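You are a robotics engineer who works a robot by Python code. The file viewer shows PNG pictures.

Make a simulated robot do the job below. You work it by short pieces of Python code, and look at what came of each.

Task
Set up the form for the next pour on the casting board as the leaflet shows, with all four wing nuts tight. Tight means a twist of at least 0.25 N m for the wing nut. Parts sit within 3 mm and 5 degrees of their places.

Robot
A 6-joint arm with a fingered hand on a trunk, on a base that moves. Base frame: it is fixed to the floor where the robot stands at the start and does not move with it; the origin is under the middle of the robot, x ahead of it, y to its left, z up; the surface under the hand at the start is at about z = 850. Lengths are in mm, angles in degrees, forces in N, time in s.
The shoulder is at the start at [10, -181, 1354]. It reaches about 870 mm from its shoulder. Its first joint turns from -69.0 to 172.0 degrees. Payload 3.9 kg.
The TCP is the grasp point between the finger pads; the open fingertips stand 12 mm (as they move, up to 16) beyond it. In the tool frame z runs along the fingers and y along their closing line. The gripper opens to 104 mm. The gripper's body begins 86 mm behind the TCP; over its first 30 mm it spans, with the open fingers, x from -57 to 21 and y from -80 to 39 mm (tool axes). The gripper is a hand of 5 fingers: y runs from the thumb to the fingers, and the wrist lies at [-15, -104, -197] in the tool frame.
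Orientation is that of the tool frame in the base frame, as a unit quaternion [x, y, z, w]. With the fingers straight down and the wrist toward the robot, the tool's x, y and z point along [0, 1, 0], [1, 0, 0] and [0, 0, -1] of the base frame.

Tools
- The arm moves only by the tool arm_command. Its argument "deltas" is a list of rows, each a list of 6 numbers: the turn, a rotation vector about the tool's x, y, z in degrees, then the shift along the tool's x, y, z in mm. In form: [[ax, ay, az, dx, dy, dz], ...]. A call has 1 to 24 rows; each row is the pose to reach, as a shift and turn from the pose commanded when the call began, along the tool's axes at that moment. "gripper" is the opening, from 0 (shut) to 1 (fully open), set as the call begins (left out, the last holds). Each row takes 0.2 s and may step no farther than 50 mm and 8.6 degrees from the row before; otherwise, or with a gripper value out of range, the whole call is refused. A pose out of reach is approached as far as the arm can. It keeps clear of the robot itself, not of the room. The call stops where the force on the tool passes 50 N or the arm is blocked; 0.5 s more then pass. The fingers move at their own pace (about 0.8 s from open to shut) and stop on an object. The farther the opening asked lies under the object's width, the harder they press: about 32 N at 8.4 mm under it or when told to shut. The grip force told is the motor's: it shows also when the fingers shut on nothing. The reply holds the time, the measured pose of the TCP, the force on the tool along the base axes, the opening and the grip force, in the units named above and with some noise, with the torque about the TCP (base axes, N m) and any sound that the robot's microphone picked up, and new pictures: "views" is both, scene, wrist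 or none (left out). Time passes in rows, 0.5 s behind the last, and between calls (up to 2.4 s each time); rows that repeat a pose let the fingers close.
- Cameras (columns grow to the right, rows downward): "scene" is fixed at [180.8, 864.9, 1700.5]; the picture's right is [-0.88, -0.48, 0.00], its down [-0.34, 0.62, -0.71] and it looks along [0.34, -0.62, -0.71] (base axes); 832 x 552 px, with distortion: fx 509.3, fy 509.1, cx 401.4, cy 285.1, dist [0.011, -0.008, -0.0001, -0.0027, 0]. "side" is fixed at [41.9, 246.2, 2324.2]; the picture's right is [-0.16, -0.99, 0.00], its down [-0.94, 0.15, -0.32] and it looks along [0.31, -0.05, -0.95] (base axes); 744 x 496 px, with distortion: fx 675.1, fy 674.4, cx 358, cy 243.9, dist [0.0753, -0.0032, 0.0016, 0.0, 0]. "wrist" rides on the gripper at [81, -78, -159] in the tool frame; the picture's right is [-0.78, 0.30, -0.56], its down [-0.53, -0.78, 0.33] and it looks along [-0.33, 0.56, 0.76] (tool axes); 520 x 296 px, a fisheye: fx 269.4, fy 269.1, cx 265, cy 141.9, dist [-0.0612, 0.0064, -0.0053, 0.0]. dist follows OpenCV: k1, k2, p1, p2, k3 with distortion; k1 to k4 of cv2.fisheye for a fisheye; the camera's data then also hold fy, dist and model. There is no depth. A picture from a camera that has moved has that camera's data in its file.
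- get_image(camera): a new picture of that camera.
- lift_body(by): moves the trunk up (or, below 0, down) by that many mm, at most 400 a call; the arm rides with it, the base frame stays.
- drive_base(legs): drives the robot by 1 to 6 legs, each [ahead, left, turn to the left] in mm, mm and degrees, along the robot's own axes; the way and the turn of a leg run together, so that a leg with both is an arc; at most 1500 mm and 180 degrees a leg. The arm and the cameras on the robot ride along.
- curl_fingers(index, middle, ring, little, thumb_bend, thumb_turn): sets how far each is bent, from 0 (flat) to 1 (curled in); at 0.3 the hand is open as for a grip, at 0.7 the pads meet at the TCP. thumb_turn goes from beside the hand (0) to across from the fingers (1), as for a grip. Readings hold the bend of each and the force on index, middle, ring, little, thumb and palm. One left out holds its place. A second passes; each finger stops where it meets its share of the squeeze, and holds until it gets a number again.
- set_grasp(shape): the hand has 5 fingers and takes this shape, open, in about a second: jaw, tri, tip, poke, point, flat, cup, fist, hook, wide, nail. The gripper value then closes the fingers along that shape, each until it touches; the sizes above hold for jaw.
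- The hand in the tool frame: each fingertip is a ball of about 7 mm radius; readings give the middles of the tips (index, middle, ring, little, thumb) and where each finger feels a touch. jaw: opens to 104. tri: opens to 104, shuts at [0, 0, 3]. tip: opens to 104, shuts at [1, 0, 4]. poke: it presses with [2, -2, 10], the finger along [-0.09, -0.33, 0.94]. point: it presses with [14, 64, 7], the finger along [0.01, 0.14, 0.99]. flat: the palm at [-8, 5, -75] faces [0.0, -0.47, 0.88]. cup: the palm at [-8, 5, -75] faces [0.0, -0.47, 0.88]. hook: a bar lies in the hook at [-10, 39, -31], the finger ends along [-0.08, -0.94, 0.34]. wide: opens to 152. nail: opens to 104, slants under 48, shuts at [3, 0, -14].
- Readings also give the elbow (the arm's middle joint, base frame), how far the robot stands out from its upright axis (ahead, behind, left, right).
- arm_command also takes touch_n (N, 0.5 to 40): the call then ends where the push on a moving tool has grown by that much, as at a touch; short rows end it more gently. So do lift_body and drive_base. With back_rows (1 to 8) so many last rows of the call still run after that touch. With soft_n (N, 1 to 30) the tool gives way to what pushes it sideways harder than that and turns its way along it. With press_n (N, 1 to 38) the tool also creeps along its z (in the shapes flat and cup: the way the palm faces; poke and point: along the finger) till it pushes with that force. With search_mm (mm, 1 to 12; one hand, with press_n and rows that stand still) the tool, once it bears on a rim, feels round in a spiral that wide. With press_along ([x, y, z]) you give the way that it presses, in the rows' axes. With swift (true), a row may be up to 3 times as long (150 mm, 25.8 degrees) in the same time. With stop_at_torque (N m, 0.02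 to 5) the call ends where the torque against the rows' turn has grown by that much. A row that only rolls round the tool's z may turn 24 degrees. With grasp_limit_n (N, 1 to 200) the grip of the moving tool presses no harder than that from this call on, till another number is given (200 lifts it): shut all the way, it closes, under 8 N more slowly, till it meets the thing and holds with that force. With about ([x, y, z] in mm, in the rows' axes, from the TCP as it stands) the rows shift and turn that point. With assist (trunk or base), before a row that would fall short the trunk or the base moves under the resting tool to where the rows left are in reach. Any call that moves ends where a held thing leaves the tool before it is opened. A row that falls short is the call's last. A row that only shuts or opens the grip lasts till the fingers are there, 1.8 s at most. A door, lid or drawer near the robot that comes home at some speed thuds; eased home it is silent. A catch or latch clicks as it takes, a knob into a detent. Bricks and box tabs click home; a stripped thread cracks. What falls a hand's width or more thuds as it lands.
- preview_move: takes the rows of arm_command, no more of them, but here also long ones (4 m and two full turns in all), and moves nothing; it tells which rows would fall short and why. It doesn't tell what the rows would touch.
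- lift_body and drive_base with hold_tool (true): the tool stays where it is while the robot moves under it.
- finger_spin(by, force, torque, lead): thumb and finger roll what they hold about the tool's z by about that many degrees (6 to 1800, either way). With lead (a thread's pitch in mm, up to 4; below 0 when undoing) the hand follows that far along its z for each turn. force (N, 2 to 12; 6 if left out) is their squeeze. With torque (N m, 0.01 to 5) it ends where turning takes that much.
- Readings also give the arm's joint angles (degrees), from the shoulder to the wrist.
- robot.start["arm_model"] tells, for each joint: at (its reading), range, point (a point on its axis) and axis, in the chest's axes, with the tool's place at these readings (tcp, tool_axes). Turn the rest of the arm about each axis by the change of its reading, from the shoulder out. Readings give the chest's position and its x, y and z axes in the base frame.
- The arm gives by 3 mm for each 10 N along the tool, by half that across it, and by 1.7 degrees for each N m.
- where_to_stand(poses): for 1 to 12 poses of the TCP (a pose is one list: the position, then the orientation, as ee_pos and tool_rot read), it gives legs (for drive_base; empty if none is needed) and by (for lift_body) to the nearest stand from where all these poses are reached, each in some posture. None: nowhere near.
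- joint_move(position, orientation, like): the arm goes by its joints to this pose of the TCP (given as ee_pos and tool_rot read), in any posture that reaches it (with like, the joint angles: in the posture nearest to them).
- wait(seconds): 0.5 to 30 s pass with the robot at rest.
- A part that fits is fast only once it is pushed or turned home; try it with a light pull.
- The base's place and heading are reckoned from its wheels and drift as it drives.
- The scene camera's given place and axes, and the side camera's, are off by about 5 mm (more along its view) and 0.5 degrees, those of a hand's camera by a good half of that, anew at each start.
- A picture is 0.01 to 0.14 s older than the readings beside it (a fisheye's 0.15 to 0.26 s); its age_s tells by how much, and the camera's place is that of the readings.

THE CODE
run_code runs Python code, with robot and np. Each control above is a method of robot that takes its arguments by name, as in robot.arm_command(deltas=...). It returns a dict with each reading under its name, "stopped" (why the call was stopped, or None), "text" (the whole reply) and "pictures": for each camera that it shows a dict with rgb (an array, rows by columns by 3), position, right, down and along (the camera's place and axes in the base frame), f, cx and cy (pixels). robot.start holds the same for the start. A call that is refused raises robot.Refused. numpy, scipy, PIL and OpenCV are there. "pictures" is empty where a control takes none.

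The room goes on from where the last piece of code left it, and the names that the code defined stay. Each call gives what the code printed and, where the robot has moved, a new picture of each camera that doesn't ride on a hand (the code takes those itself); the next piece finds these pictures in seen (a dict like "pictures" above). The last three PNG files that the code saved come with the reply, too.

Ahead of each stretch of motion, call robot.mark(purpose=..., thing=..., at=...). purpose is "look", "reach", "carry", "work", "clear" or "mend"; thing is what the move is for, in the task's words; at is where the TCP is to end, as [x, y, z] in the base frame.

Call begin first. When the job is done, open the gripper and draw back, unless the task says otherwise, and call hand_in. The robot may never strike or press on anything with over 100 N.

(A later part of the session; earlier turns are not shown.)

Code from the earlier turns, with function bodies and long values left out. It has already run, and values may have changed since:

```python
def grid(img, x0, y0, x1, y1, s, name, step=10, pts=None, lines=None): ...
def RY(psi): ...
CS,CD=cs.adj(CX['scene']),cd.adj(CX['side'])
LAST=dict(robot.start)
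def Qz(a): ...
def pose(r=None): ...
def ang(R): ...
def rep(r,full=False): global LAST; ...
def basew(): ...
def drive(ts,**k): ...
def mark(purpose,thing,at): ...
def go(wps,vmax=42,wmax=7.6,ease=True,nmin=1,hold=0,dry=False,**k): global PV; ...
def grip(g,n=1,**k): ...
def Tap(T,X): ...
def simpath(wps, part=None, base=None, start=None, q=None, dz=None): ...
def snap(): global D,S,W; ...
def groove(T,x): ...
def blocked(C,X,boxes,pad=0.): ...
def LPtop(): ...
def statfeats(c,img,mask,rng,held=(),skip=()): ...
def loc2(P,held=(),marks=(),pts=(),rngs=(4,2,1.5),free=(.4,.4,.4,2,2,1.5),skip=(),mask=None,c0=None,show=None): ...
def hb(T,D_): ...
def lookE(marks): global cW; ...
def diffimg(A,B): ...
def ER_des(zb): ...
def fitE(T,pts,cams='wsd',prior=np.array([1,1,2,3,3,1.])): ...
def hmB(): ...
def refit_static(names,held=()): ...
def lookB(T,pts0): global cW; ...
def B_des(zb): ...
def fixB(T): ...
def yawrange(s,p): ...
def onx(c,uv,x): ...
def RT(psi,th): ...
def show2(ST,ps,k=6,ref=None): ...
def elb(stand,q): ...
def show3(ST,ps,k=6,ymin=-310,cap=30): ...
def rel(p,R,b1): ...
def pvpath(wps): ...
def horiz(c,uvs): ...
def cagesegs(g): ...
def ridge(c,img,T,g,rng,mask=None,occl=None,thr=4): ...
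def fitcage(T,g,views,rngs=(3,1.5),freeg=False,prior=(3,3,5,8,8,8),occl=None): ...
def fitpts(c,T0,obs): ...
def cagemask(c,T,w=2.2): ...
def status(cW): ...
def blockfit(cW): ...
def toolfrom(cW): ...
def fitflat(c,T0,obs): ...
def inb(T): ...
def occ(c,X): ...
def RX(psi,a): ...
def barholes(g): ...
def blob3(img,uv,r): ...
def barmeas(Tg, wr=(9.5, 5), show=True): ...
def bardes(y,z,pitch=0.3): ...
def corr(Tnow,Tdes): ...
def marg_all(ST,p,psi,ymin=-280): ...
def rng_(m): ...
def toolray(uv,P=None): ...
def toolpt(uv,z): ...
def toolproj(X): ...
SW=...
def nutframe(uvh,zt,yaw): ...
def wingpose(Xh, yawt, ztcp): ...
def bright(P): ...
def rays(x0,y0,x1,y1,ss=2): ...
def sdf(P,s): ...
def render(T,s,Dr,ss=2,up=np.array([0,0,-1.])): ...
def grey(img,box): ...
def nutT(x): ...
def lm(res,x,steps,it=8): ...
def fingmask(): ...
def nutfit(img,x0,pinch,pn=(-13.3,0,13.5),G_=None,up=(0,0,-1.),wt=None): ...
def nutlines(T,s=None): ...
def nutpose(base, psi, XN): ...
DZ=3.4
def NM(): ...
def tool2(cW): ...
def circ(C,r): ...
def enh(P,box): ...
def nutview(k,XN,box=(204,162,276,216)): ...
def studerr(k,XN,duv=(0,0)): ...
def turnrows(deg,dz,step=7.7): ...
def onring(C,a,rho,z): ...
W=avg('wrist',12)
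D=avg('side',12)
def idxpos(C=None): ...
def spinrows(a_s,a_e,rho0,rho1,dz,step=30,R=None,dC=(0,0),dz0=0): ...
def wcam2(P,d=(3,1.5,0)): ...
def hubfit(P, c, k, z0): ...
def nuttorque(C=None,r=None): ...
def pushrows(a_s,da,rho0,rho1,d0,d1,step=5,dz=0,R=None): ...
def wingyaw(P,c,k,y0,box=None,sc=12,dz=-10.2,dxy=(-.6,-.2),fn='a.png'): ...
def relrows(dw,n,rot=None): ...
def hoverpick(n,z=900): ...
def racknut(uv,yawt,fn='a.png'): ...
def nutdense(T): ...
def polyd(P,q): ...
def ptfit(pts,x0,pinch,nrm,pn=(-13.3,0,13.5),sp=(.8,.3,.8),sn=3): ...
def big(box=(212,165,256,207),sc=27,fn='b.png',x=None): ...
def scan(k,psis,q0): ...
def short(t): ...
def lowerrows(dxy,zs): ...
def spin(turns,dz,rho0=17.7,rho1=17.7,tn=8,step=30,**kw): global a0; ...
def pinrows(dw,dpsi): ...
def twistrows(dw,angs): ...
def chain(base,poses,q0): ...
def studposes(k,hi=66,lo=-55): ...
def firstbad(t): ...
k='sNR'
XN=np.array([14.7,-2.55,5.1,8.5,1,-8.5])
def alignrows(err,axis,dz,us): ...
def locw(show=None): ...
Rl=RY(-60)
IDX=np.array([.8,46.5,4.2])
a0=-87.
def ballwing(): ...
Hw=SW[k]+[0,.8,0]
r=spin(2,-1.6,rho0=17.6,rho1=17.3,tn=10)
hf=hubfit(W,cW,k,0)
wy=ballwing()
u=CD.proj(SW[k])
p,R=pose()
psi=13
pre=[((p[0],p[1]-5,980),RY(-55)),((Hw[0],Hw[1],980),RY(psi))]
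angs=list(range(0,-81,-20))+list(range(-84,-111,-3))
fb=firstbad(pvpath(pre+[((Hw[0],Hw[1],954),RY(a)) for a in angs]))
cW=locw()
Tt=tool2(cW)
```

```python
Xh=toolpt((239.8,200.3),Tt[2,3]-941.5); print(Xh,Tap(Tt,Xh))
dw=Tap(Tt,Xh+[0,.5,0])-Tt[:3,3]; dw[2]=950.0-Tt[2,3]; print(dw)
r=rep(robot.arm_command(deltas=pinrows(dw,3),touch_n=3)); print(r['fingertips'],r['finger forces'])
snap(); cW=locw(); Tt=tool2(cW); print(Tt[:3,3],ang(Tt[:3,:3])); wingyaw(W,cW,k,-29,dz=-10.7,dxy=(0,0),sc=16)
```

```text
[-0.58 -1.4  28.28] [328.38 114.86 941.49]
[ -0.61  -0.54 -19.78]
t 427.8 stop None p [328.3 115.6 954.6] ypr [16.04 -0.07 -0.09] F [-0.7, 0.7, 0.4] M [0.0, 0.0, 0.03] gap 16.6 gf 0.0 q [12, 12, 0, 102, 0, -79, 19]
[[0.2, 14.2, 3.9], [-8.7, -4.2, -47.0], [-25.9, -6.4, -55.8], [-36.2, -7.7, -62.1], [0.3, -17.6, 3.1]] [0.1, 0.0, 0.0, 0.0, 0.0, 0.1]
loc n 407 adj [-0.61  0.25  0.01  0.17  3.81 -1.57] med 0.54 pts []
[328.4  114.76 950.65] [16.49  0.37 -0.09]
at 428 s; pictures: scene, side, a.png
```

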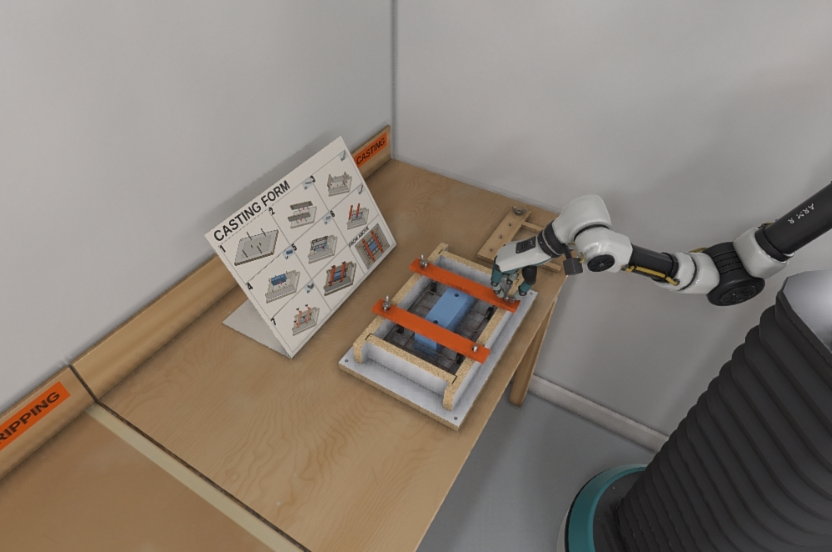

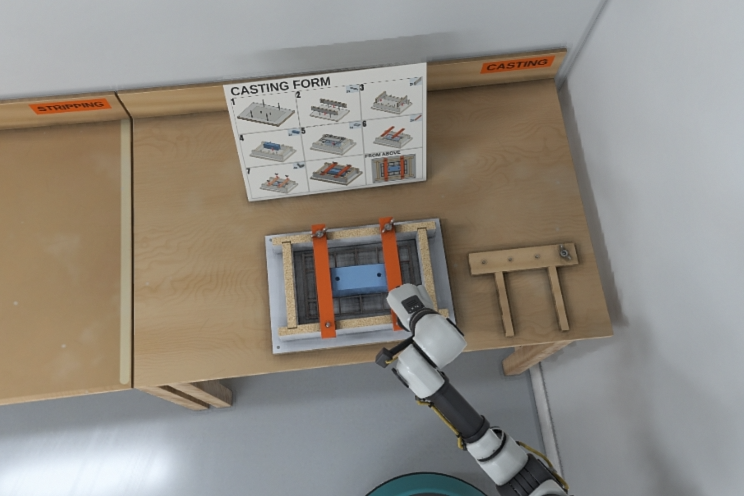

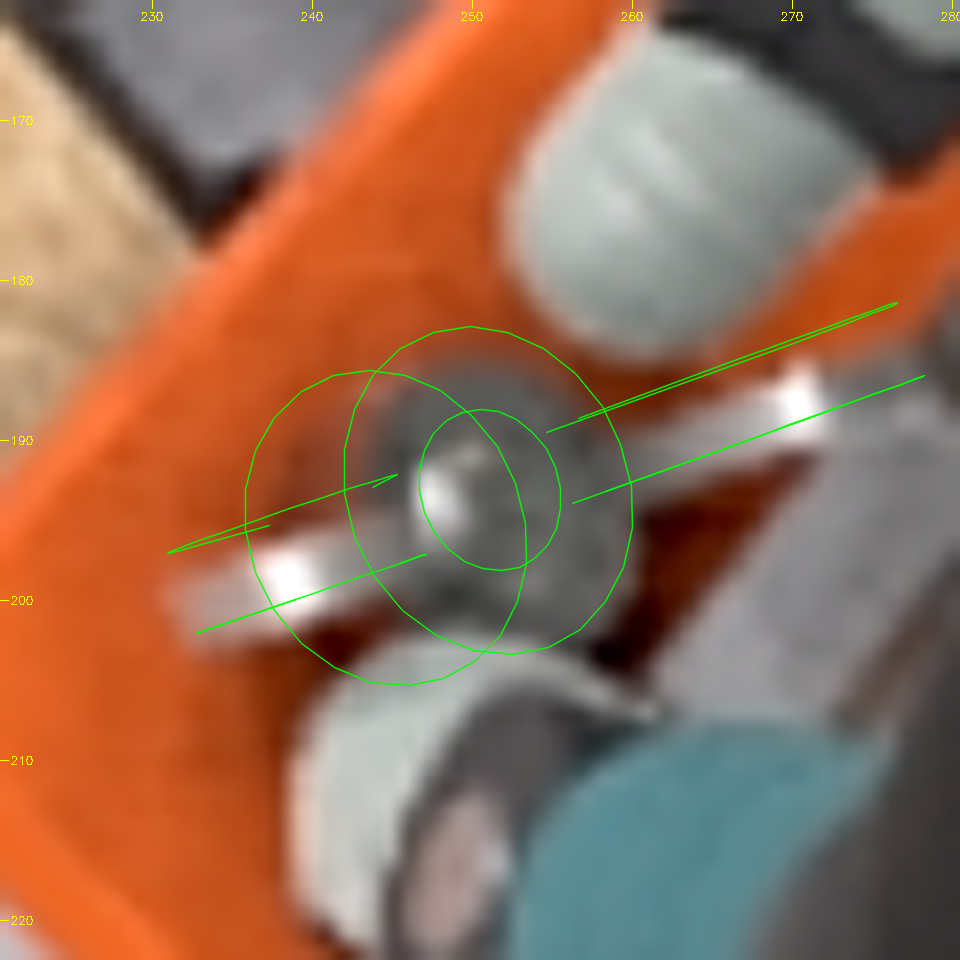

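```python
mark('work','wing nut',[Hw[0],Hw[1],954])
rows=twistrows((0,0,0),list(range(8,65,8))+[70,76,82,87,92,96,100,104,104,104])
print(len(rows),short(robot.preview_move(deltas=rows)['text']))
r=rep(robot.arm_command(deltas=rows,stop_at_torque=.47)); print(r['fingertips'],r['finger forces'],r.get('touch')); nuttorque()
snap(); cW=locw(); Tt=tool2(cW); print(Tt[:3,3],ang(Tt[:3,:3])); wingyaw(W,cW,k,-97,dz=-10.7,dxy=(0,0),sc=16)
```

```text
18 ok
t 434.3 stop None p [332.2 115.7 954.8] ypr [-86.85  -0.33  -0.58] F [9.7, -1.3, -0.2] M [0.12, -0.17, 0.48] gap 14.2 gf 0.6 q [38, -1, 0, 58, -36, -114, 113]
[[2.6, 13.2, 4.3], [-8.0, -4.2, -48.9], [-24.5, -6.5, -57.5], [-36.0, -8.8, -63.1], [-10.0, -15.3, 2.0]] [18.8, 0.1, 0.0, 0.0, 9.7, 0.0] [[-1.8, 13.1, 8.4], None, None, None, [-4.4, -16.5, -1.4]]
torque sensor 0.485 by touch 0.1341106461353422 ball a -64.4 rho 15.5 z 950.6 tip [2.6, 13.2, 4.3] touch [-1.8, 13.1, 8.4] ff 18.8
loc n 398 adj [-0.23  0.64  0.23  0.96  0.72  0.15] med 0.6 pts []
[331.14 115.14 949.57] [-86.24   0.13  -1.12]
at 434 s; pictures: scene, side, a.png
```

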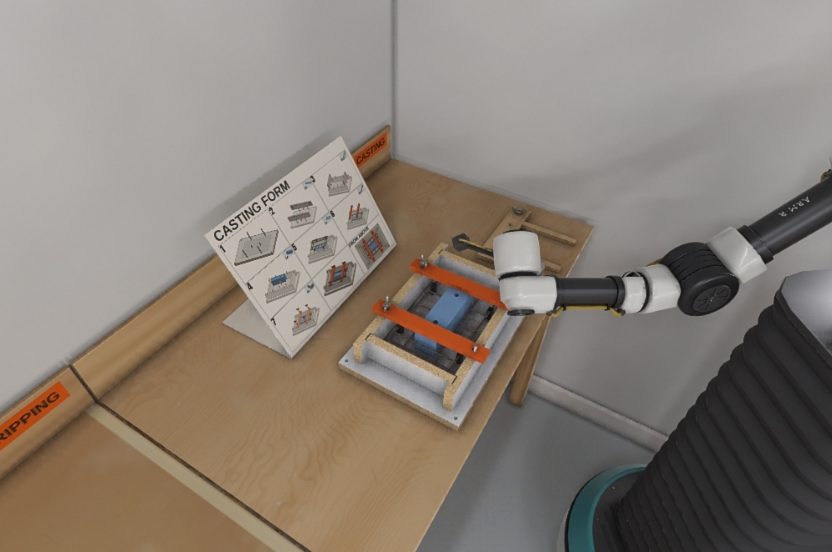

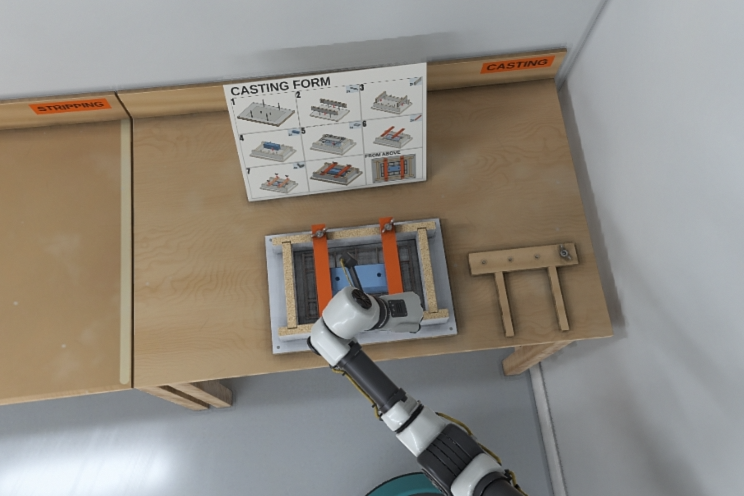

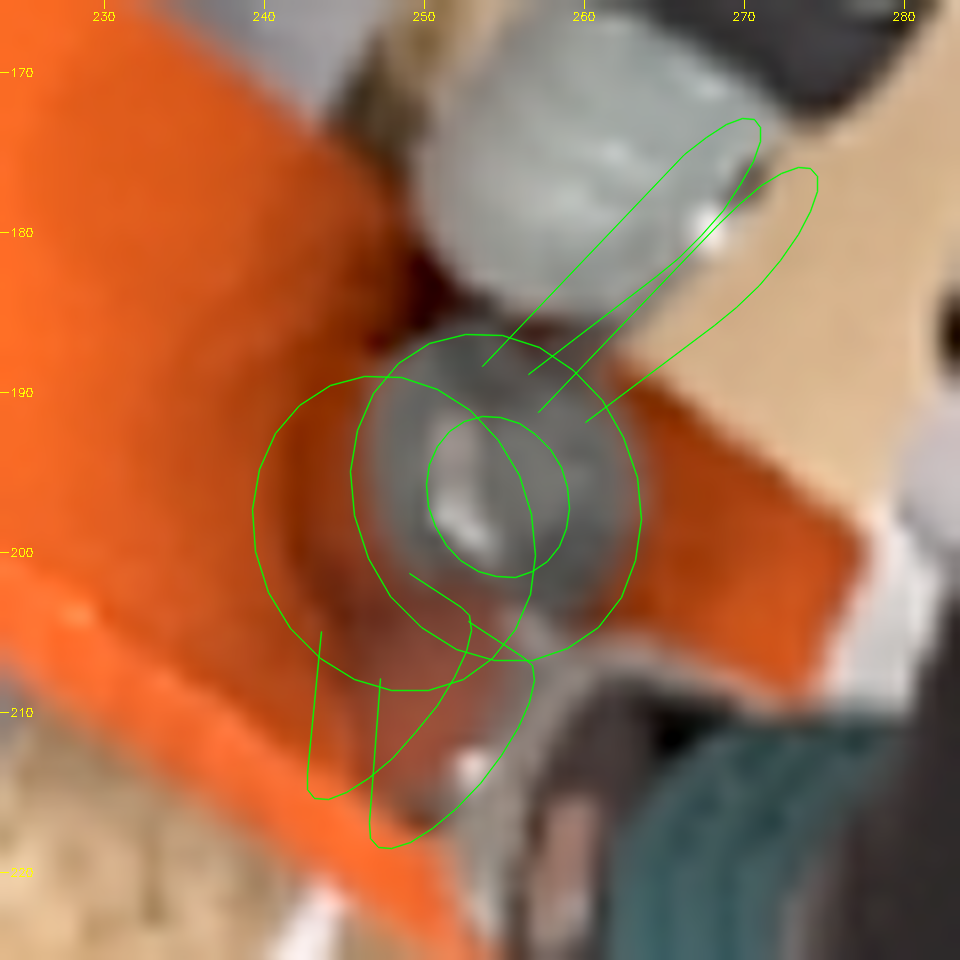

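```python
print([x for x in LAST['text'].split('\n') if 'ound' in x or 'crack' in x], set(LAST.keys()))
mark('clear','wing nut',[329,116,986])
rows=[[0,0,-12,0,0,0],[0,0,-26,0,0,0],[0,0,-34,0,0,-4],[0,0,-35,0,0,-18],[0,0,-33,0,0,-32]]
r=rep(robot.arm_command(deltas=rows,gripper=22/104))
snap(); cW=locw(); wingyaw(W,cW,'sNR',-92,dz=-10.7,dxy=(0,0),fn='b.png')
assert r['stopped'] is None and pose()[0][2]>980
q,R=hoverpick('n4'); mark('reach','wing nut',[q[0],q[1],878])
wps=[((360,0,992),RY(-56)),((400,-180,968),RY(-66)),((q[0]-1,q[1]+8,922),RY(-72)),(q,R)]
simpath(wps); go(wps,hold=2)
snap(); grid(enh(W,(190,150,300,240)),190,150,300,240,11,'a.png')
```

```text
[] {'joint angles', 'finger_gap', 'finger forces', 'stands out', 'moment', 'shape', 'mean force', 'stopped', 'fingertips', 'trunk travel left (down, up)', 'pictures', "joints allow a turn about the tool's z of", 'bend', 'chest position', 'touch', 'ee_pos', 'grasp_force', 'elbow', 'robot x, y, heading', 'text', 'tool_rot', 'wrist_force', 't', 'chest axes'}
t 436.9 stop None p [330.4 113.8 987.7] ypr [-54.52   0.04   0.25] F [0.6, 0.0, 0.3] M [0.0, -0.04, 0.03] gap 22.8 gf 0.1 q [29, -2, 0, 80, -40, -104, 78]
loc n 558 adj [-0.44  0.31  0.46 -1.81  4.32  1.11] med 0.62 pts []
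[345.  57. 990.] -55 True [27, 7, 0, 84, -32, -106, 76] m 9 elbow [  12.   22. 1071.] part-link -1
[360.   0. 992.] -56 True [24, 16, 0, 87, -23, -106, 77] m 9 elbow [  25.  -29. 1072.] part-link -1
[380. -90. 980.] -61 True [19, 29, 0, 85, -9, -104, 83] m 11 elbow [  37. -106. 1088.] part-link -1
[ 400. -180.  968.] -66 True [15, 40, 0, 78, 2, -97, 88] m 18 elbow [  46. -165. 1117.] part-link -1
[ 407. -229.  945.] -69 True [15, 44, 0, 70, 5, -90, 90] m 25 elbow [  48. -180. 1127.] part-link -1
[ 414. -277.  922.] -72 True [17, 45, 0, 58, 6, -82, 89] m 33 elbow [  57. -180. 1136.] part-link -1
[ 415. -281.  911.] -72 True [18, 44, 0, 55, 5, -80, 89] m 35 elbow [  59. -175. 1134.] part-link -1
[ 415. -285.  900.] -73 True [19, 43, 0, 52, 4, -77, 89] m 38 elbow [  62. -168. 1133.] part-link -1
t 440.7 stop None p [ 414.  -283.   899.9] ypr [-72.8   -0.18  -0.37] F [-0.4, 0.6, 1.2] M [0.0, 0.02, 0.0] gap 23.1 gf 0.0 q [17, 43, 0, 55, 3, -79, 91]
at 441 s; pictures: scene, side, b.png, a.png
```

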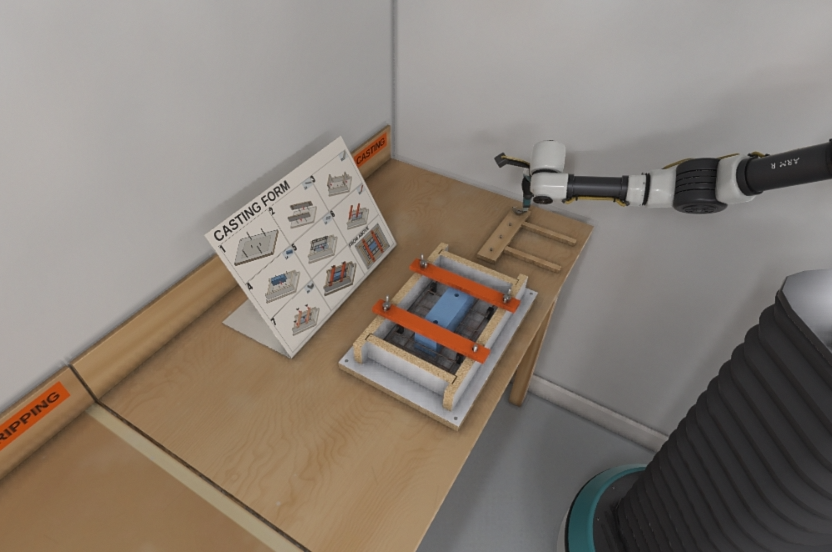

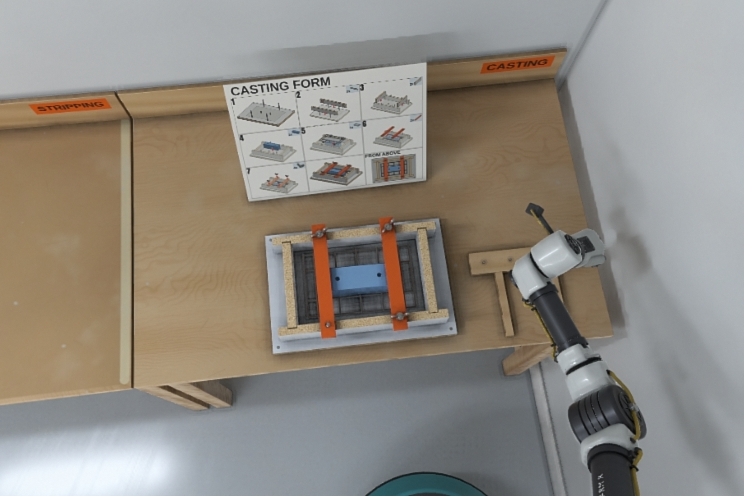

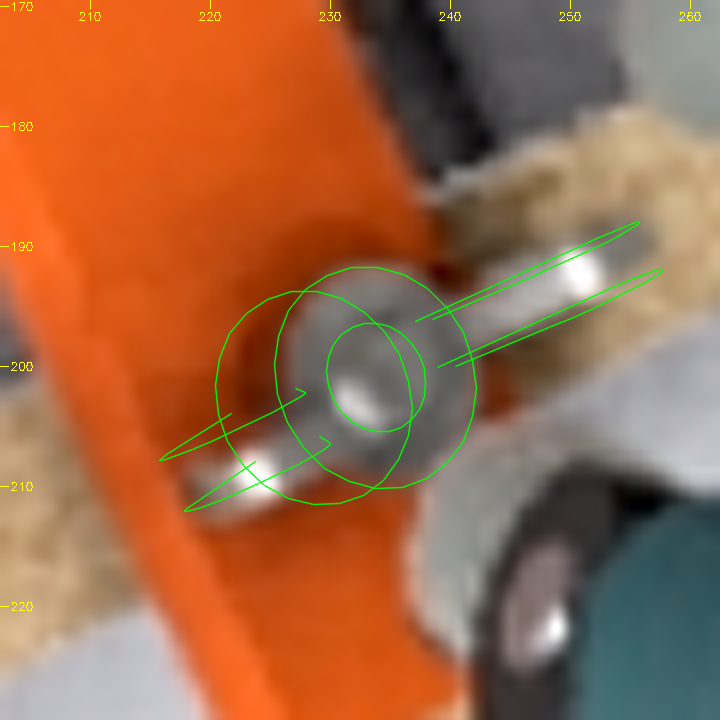

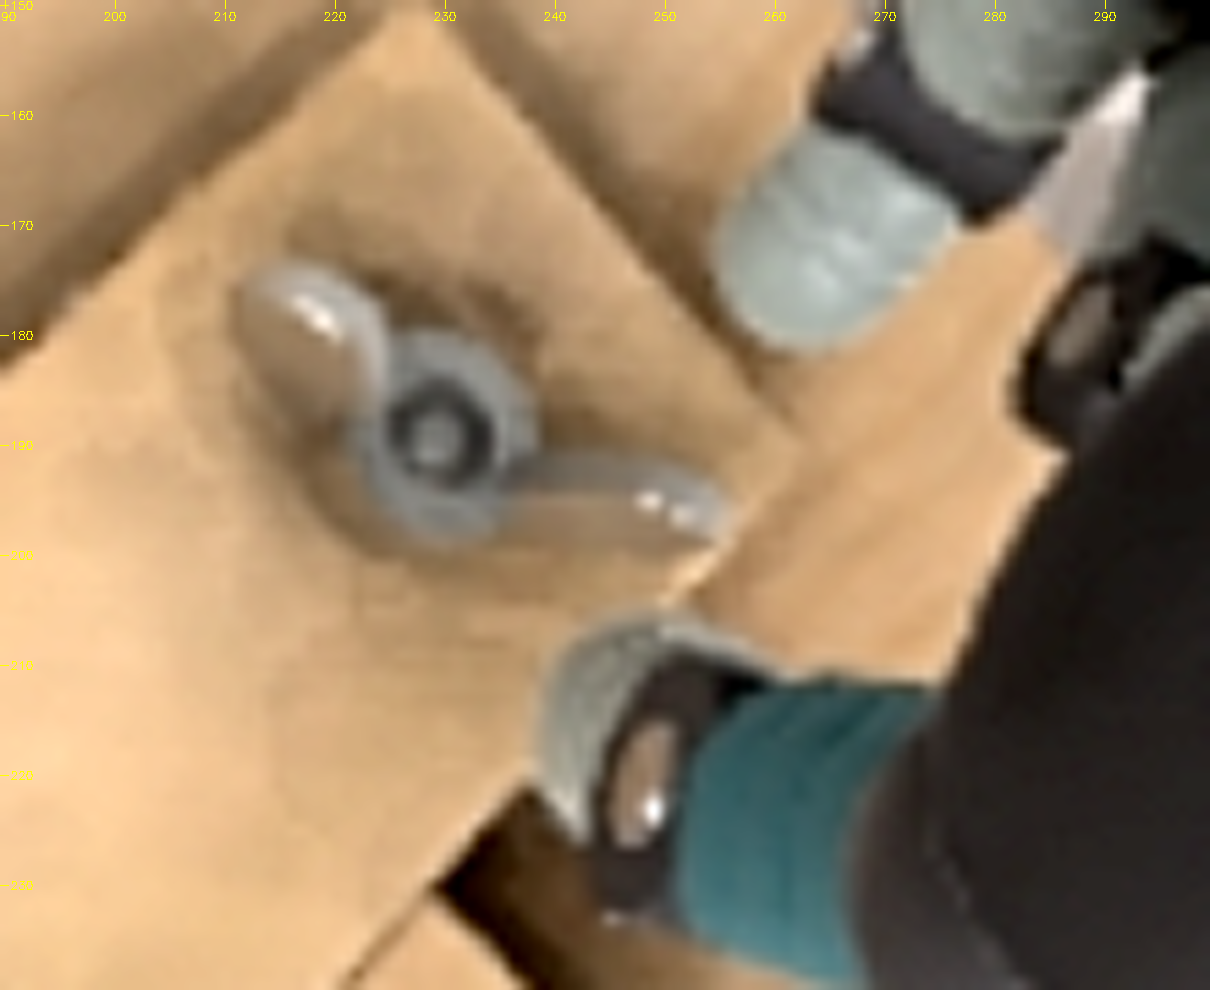

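```python
Xh=racknut((229.6,189.2),-1,fn='b.png')
q,Rn=wingpose(Xh,-1,878); p,_=pose(); print(q-p)
go([((q[0],q[1],890),Rn),(q,Rn)],vmax=8,hold=1)
snap(); grid(enh(W,(205,160,275,215)),205,160,275,215,17,'a.png',lines=[toolproj(l) for l in nutlines(nutT([13.3,-1,6.7,0,0,0]))])
```

```text
Xh [11.31  2.9  28.6 ] world [ 425.84 -282.49  871.37]
[ -0.48  -4.62 -21.9 ]
t 441.9 stop None p [ 413.1 -287.5  878.6] ypr [-72.33   0.15  -0.21] F [0.0, -1.4, 0.5] M [0.0, 0.0, -0.03] gap 23.1 gf 0.2 q [19, 42, 0, 49, 2, -74, 90]
at 442 s; pictures: scene, side, b.png, a.png
```

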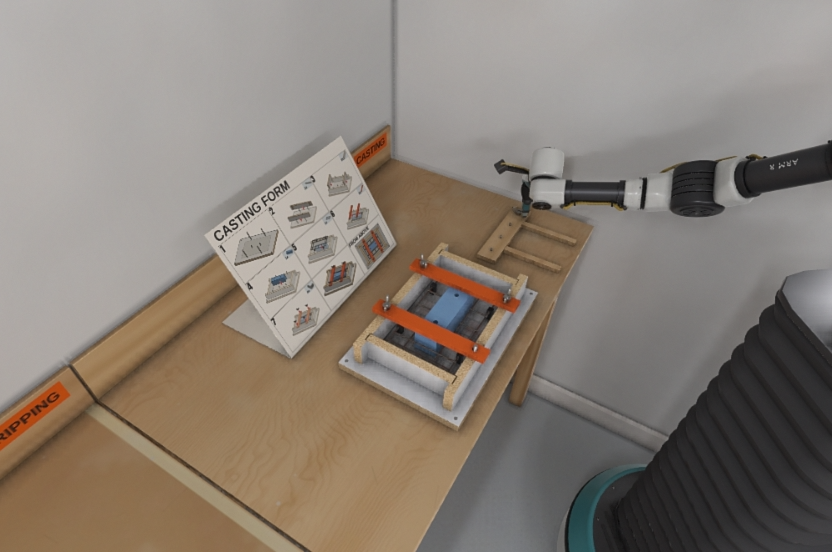

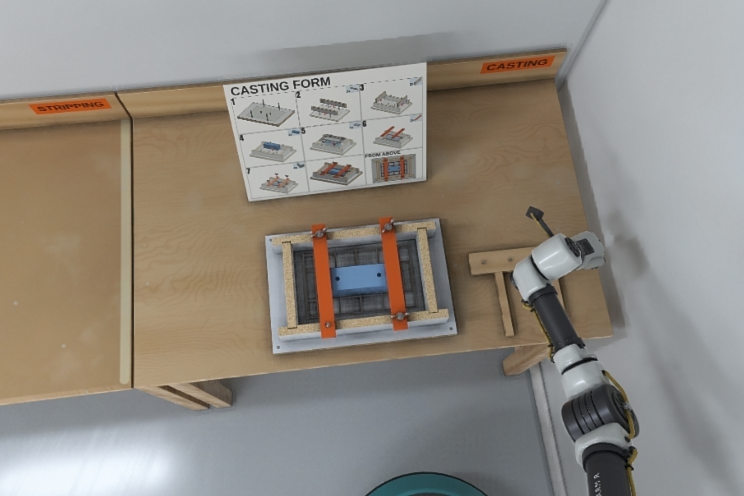

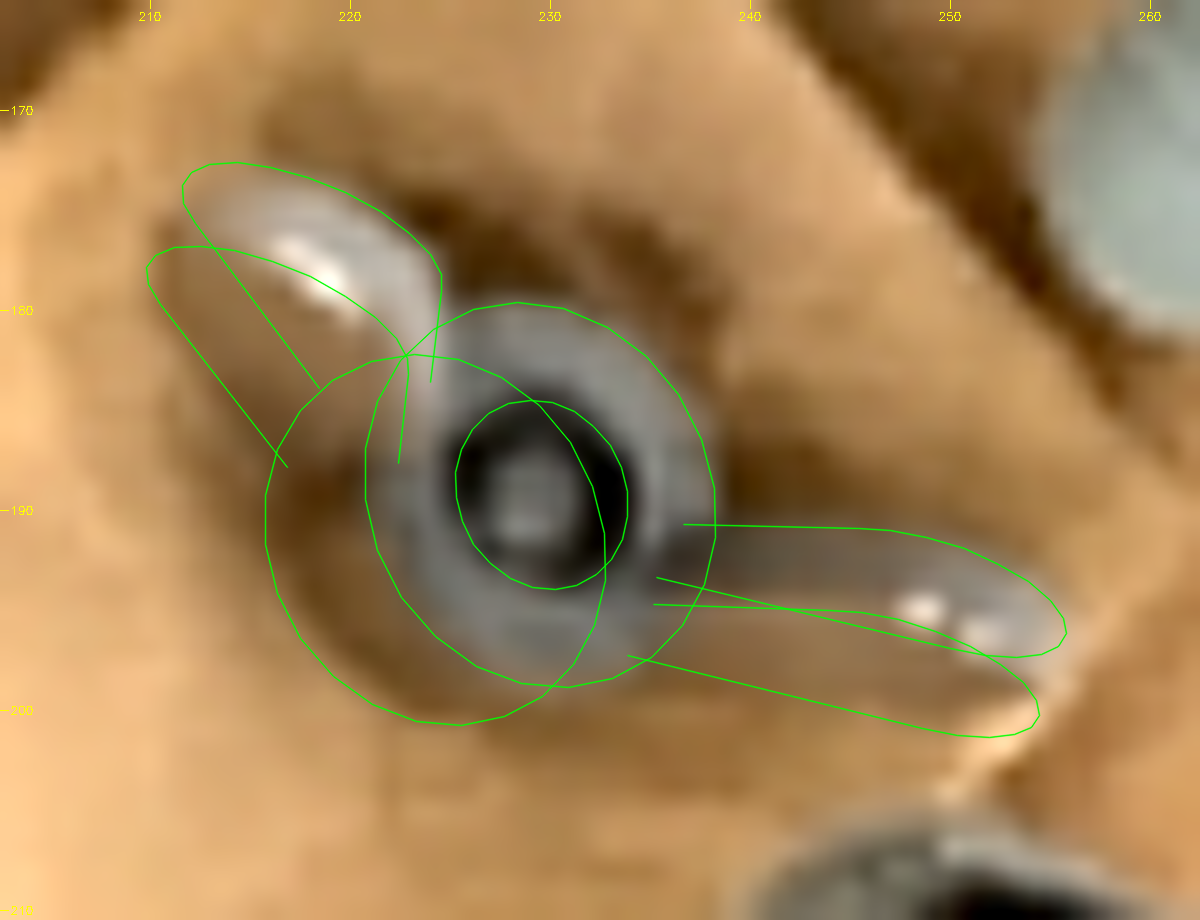

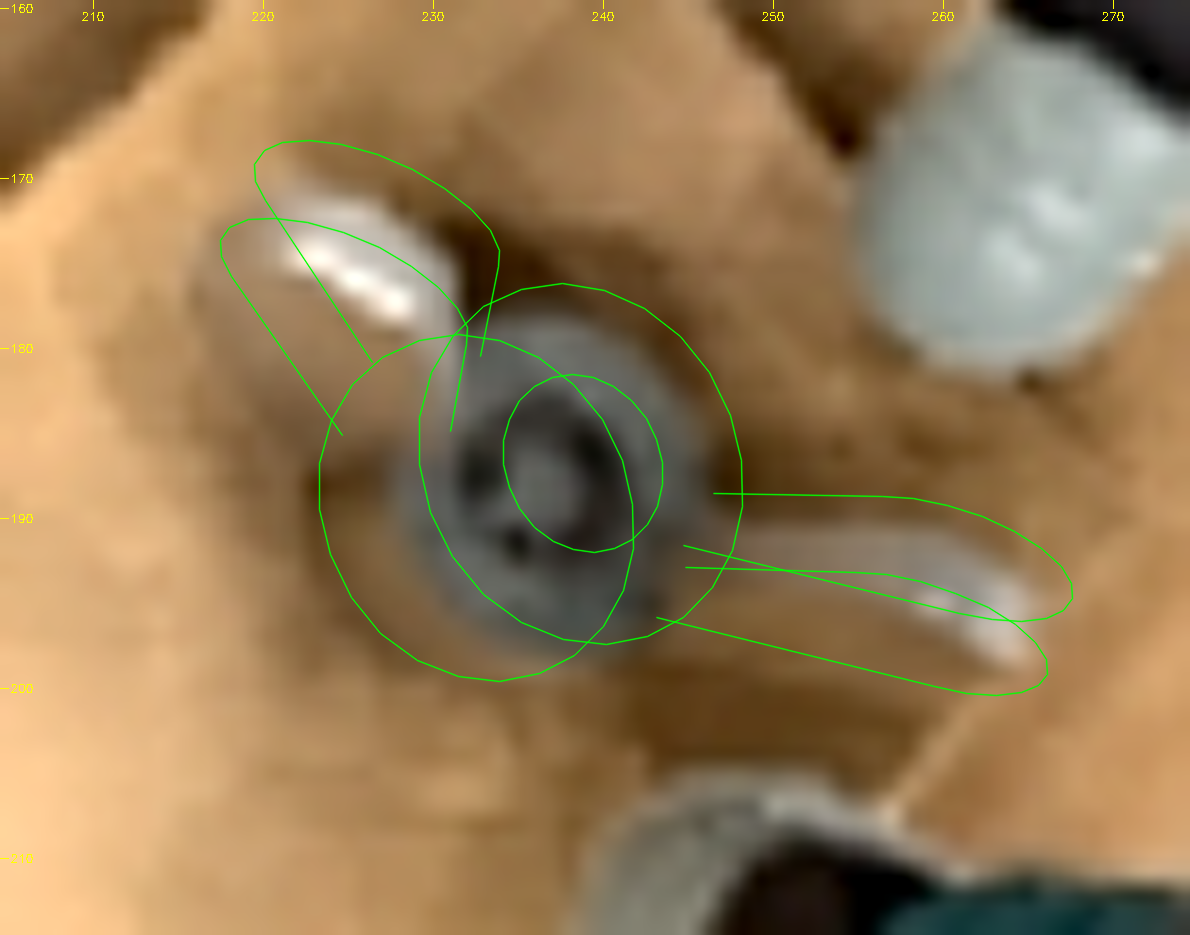

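```python
r=grip(0,4,grasp_limit_n=14); print(r.get('touch')); ff=r['finger forces']
if min(ff[0],ff[4])>8:
    mark('carry','wing nut',SW['sNL']+[12,-7,16])
    r=rep(robot.arm_command(deltas=[[0,0,0,0,0,-z] for z in (4,11,20,30)])); print(r['fingertips'],r['finger forces'],r.get('touch'))
snap(); big(x=XN,fn='a.png'); big(fn='c.png')
```

```text
t 444.1 stop None p [ 413.2 -287.2  878.8] ypr [-72.33   0.15  -0.21] F [0.4, 0.4, -1.2] M [0.02, 0.03, 0.02] gap 0.0 gf 14.3 q [19, 42, 0, 49, 2, -74, 90]
[[0.8, 6.6, 4.4], [-8.1, -3.6, -54.4], [-24.2, -7.2, -62.8], [-36.3, -6.9, -68.9], [1.1, -5.9, 3.5]] [13.5, 0.0, 0.1, 0.1, 13.5, 0.0]
[[1.4, 3.4, 4.5], None, None, None, [-1.0, -0.3, 3.7]]
t 445.4 stop None p [ 411.9 -286.8  907.9] ypr [-72.33   0.03  -0.23] F [-0.3, 0.9, -0.5] M [-0.02, 0.0, 0.02] gap 0.0 gf 14.2 q [16, 45, 0, 57, 5, -80, 91]
[[0.8, 6.6, 4.4], [-8.0, -2.2, -59.2], [-24.8, -4.7, -64.8], [-36.8, -5.3, -69.7], [1.1, -5.9, 3.5]] [13.6, 0.1, 0.0, 0.0, 13.5, 0.0] [[0.7, 3.2, 3.9], None, None, None, [-0.6, -1.0, 3.6]]
at 445 s; pictures: scene, side, a.png, c.png
```

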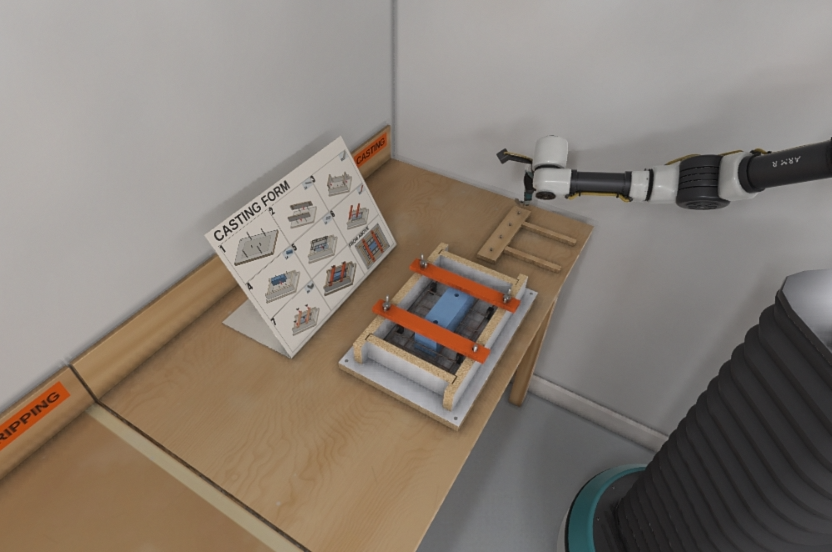

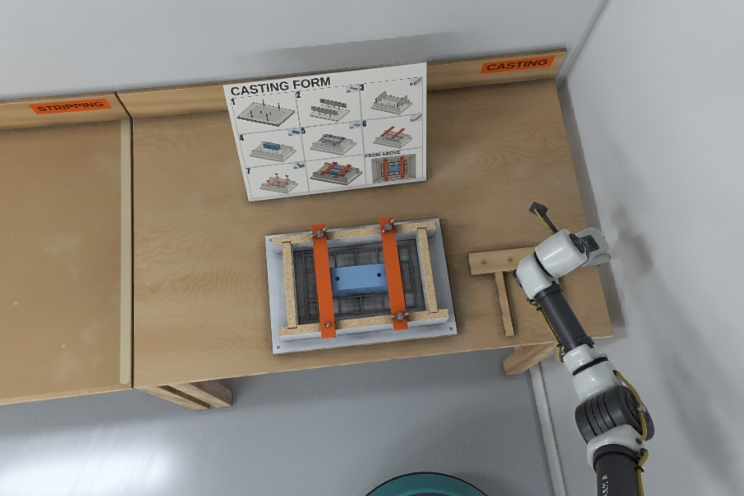

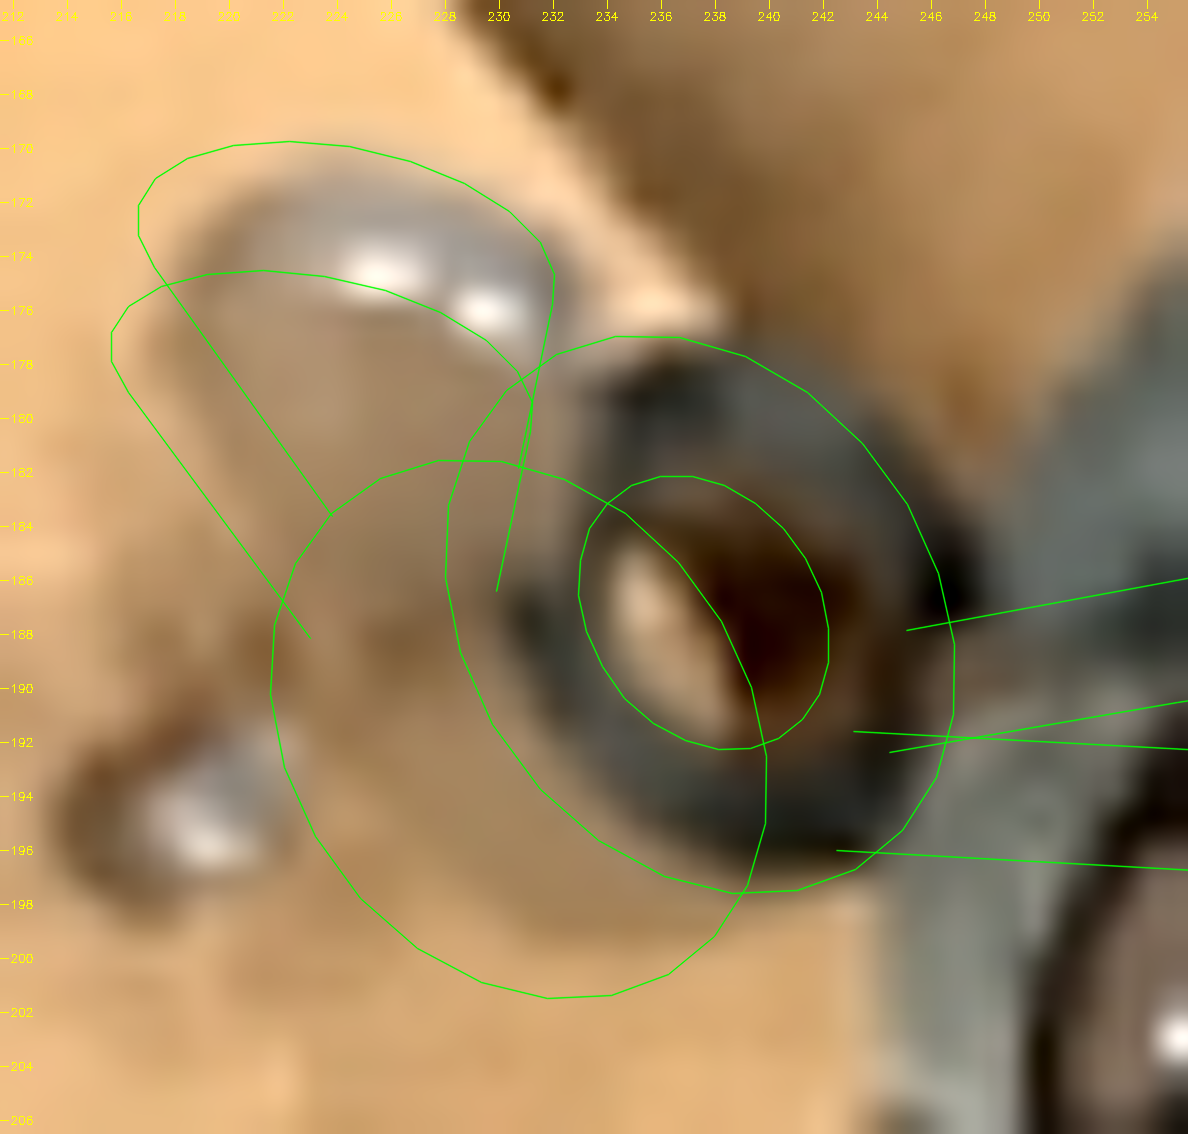

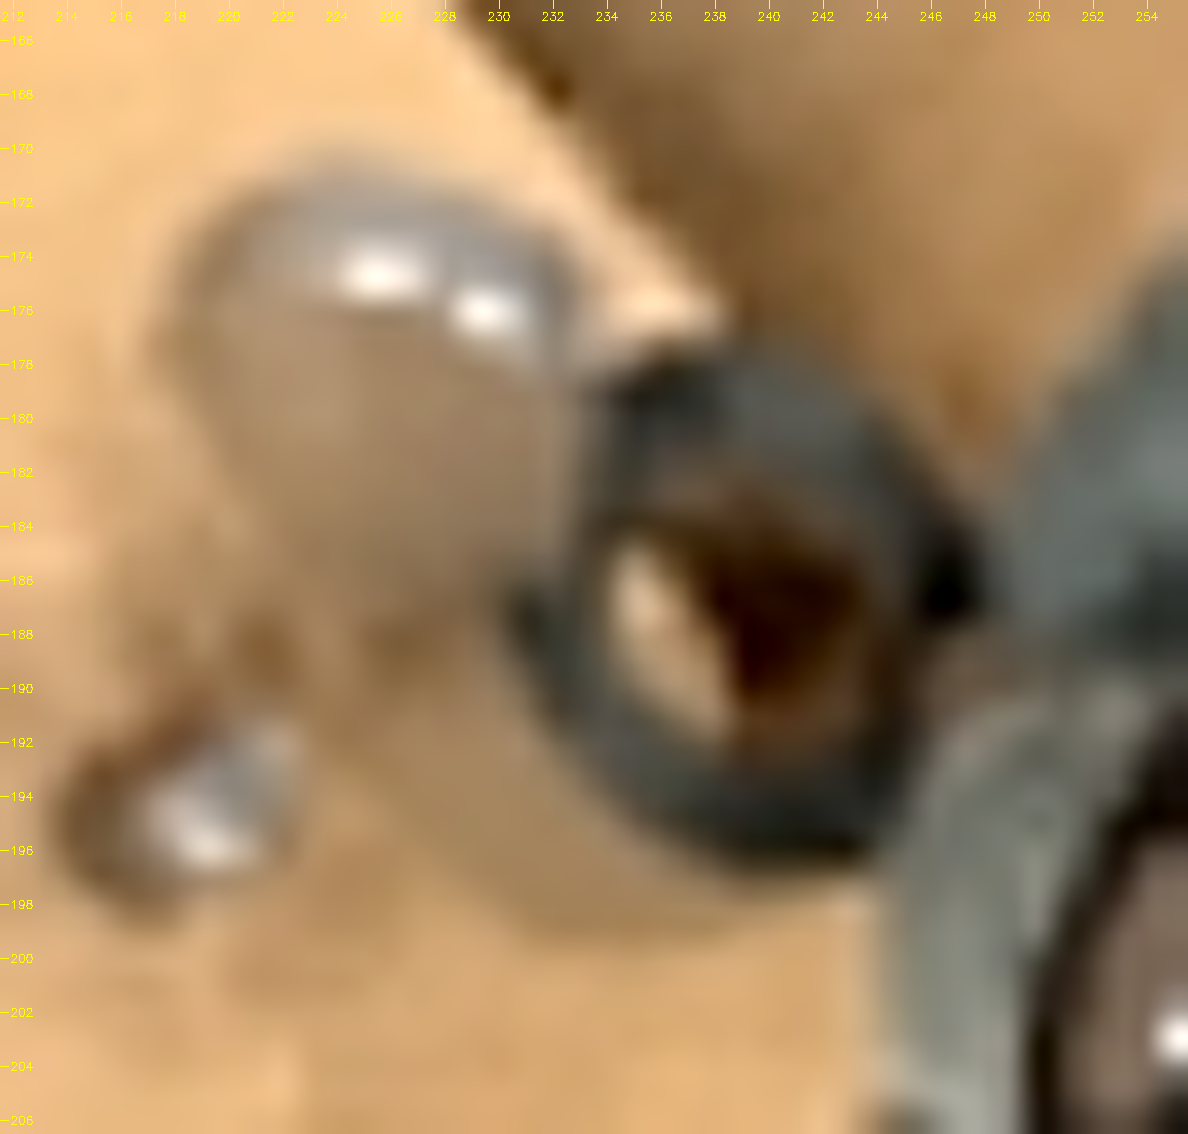

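```python
pts=dict(top=[(236.5,177.1),(240,177),(243.5,179.3),(246,182.3),(248,186),(244,197),(240,197.4),(236.5,196.3),(233.5,194),(231.2,190.5),(230.1,187)],
 bore=[(238.5,181.8),(243,184.5),(244.2,189),(240,193),(236,191.4),(233.9,187.5),(234.5,183.8)],
 base=[(233,199.6),(229.5,198.4),(226,195.5),(237,199.2)],
 wf=[(221,171.2),(224.5,170.4),(228.5,171.3),(231.5,173),(233.2,176)],
 wn=[(223,175.2),(226,176),(230,177.8),(217.4,177.3),(218.8,181),(221.3,185)])
x=ptfit(pts,XN,(0.6,0.5,3.9),(0.3,12.5,0.9),sn=4); big(x=x); XN=x.copy(); k='sNL'
def window(b,k):
    out=[]
    for rng in (range(20,181,10),range(20,-141,-10)):
        good=None
        for n in range(1,len(rng)+1):
            c=chain(b,[(SW[k]+[0,0,12],RY(a)) for a in list(rng)[:n]],[15,10,0,100,0,-85,15])
            if c is None or c[0]<1 or c[1]<190 or c[4]<12: break
            good=list(rng)[n-1]
        out.append(good)
    return out
for b in [tuple(basew().round()),(-280,200,34),(-300,200,34),(-300,250,34),(-320,250,34),(-280,300,34)]:
    print(b,window(b,k),[ (psi,chain(b,[(onring(SW[k],a,20,952)-RY(psi)@IDX,RY(psi)) for a in range(0,360,45)],[20,0,0,85,-30,-90,60])) for psi in (-45,-60)])
```

```text
[12.9 -1.   6.9  3.3  0.6 -7.5] sd [0.4 0.4 0.8 1.4 1.2 1.2] pinch [-12.4   0.3  13.1] base [13.  -1.6 16.8] res [-1.3 -0.1 -1.  -1.3 -0.1  0.8 -0.4 -0.9 -1.2 -1.6 -1.5  0.2  0.8  1.8  2.4  2.2  1.8  1.3 -1.9 -1.9 -1.3 -1.2 -1.7  0.5  0.6  0.1 -1.1  0.6 -0.  -0.3 -0.6
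  1.8  3.6  1.1  1.  -0.5 -1.5 -0.2]
(np.float64(-265.0), np.float64(99.0), np.float64(34.0)) [120, -70] [(-45, array([  3., 235., 162., -16.,  39.])), (-60, None)]
(-280, 200, 34) [130, -100] [(-45, array([ 10., 219., 203.,  -8.,  63.])), (-60, array([ 11., 251., 220.,  -8.,  49.]))]
(-300, 200, 34) [120, -90] [(-45, array([ 12., 238., 203.,  -6.,  58.])), (-60, array([ 13., 268., 221.,  -6.,  41.]))]
(-300, 250, 34) [130, -100] [(-45, array([ 16., 235., 217.,  -1.,  68.])), (-60, array([ 13., 261., 237.,  -2.,  55.]))]
(-320, 250, 34) [110, -90] [(-45, array([ 18., 252., 217.,   0.,  63.])), (-60, array([ 15., 278., 239.,  -1.,  48.]))]
(-280, 300, 34) [130, -90] [(-45, array([ 16., 224., 224.,   3.,  81.])), (-60, array([ 10., 244., 248.,   2.,  70.]))]
at 445 s; pictures: b.png
```

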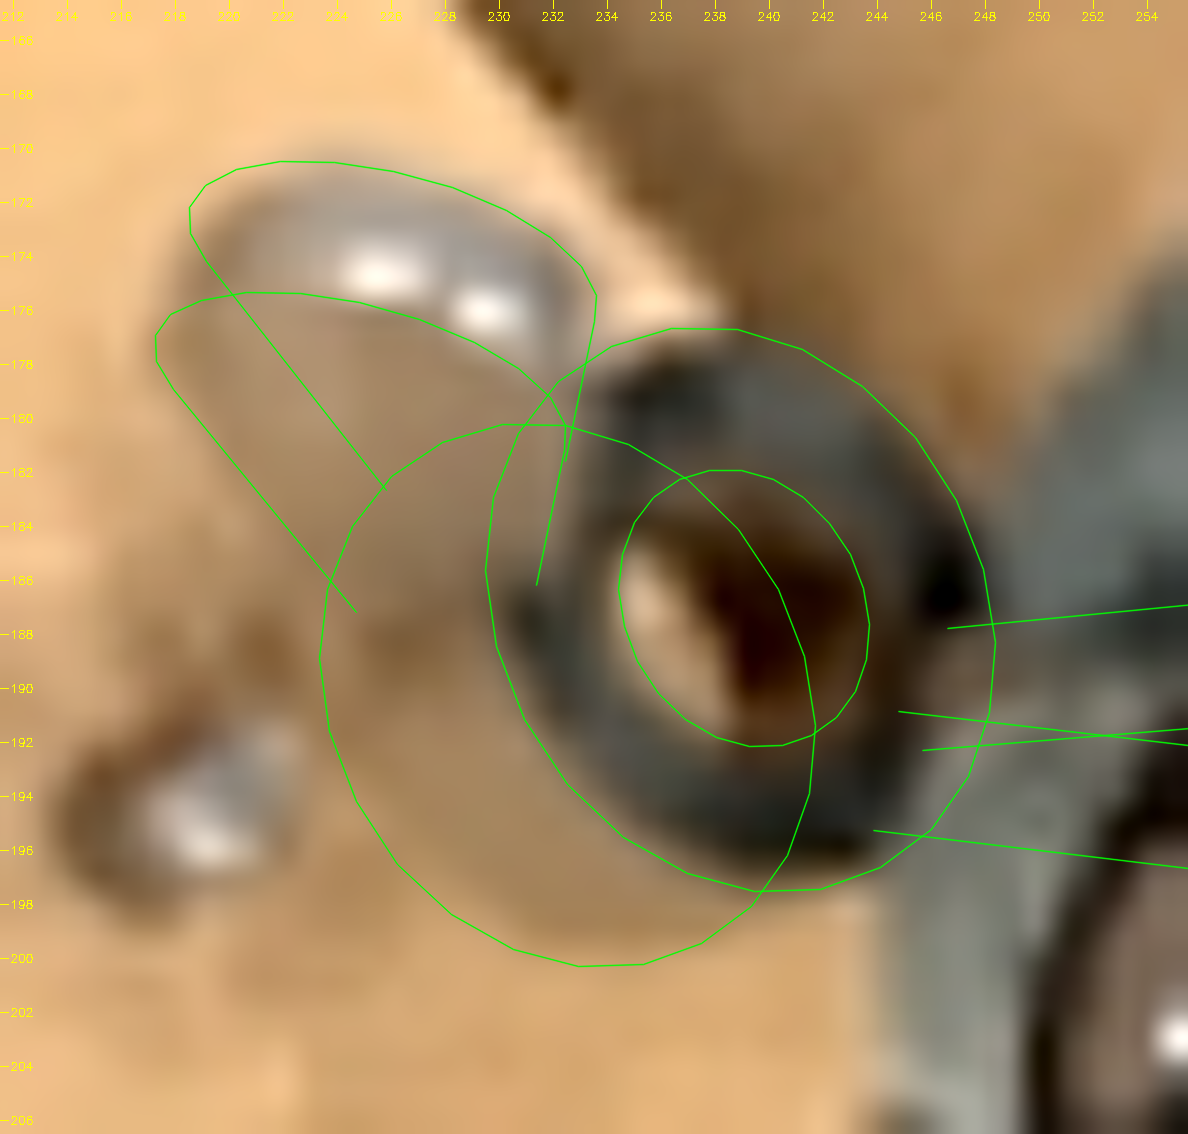

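```python
hv,Rh=nutpose(SW[k]+[0,0,DZ+14],50,XN); mark('carry','wing nut',hv-[0,0,18])
drive([(-290,250,34.4)]); print(LAST['finger forces']); p,R=pose()
wps=[((p[0]-3,p[1]+25,952),RY(-62)),((372,20,992),RY(-22)),((358,160,995),RY(18)),(hv+[2,-12,10],Qz(-8)@Rh),(hv,Rh)]
simpath(wps)
go(wps,wmax=8.0,hold=1); print(LAST['fingertips'],LAST['finger forces'])
snap(); cW=locw(); T=nutview(k,XN); big(fn='c.png')
```

```text
t 447.3 stop None p [ 385.9 -135.5  908.8] ypr [-72.33  -0.19  -0.26] F [-0.1, -0.8, -0.6] M [0.01, -0.02, 0.02] gap 0.0 gf 13.8 q [16, 45, 0, 58, 5, -80, 91]
legs [[64.1, 138.7, 0.0]] base [-290.86  251.72   34.27]
[13.6, 0.0, 0.0, 0.0, 13.4, 0.0]
[ 384. -123.  930.] -67 True [12, 47, 0, 65, 9, -82, 88] m 33 elbow [  18.  -48. 1138.] part-link -1
[ 383. -110.  952.] -62 True [8, 50, 0, 73, 13, -83, 86] m 32 elbow [  11.  -67. 1147.] part-link -1
[377. -45. 972.] -42 True [1, 53, 0, 88, 17, -81, 78] m 34 elbow [  -5.  -88. 1151.] part-link -1
[372.  20. 992.] -22 True [0, 53, 0, 97, 20, -77, 65] m 38 elbow [  -9.  -92. 1152.] part-link -1
[365.  90. 994.] -2 True [3, 47, 0, 101, 22, -74, 46] m 41 elbow [ -11.  -65. 1127.] part-link -1
[358. 160. 995.] 18 True [9, 39, 0, 102, 26, -74, 24] m 41 elbow [  -5.  -22. 1103.] part-link -1
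[354. 203. 991.] 30 True [12, 34, 0, 101, 29, -73, 11] m 42 elbow [  -4.    5. 1091.] part-link -1
[349. 246. 987.] 42 True [16, 30, 0, 99, 33, -73, -3] m 42 elbow [  -1.   36. 1083.] part-link -1
[348. 252. 982.] 46 True [17, 29, 0, 97, 36, -73, -8] m 42 elbow [   2.   39. 1083.] part-link -1
[347. 258. 977.] 50 True [17, 29, 0, 96, 39, -73, -12] m 42 elbow [   4.   42. 1084.] part-link -1
t 451.1 stop None p [345.9 257.3 978.5] ypr [49.8   2.53 -2.41] F [0.7, -0.7, 0.0] M [0.02, 0.0, 0.01] gap 0.0 gf 14.1 q [17, 28, 0, 96, 37, -73, -12]
[[0.8, 6.6, 4.4], [-8.0, -2.2, -59.2], [-25.6, -3.9, -66.4], [-36.8, -5.3, -69.7], [1.1, -5.9, 3.5]] [13.7, 0.0, 0.1, 0.0, 13.6, 0.0]
loc n 218 adj [ 0.25 -1.14 -0.56 -6.84 -2.31 -2.74] med 0.31 pts []
nut base - stud tip [-2.4 -1.  15.9] axis [-0.01  0.    1.  ] tcp [344.3 256.6 975.2] [345.94 257.31 978.5 ]
at 451 s; pictures: scene, side, a.png, b.png, c.png
```

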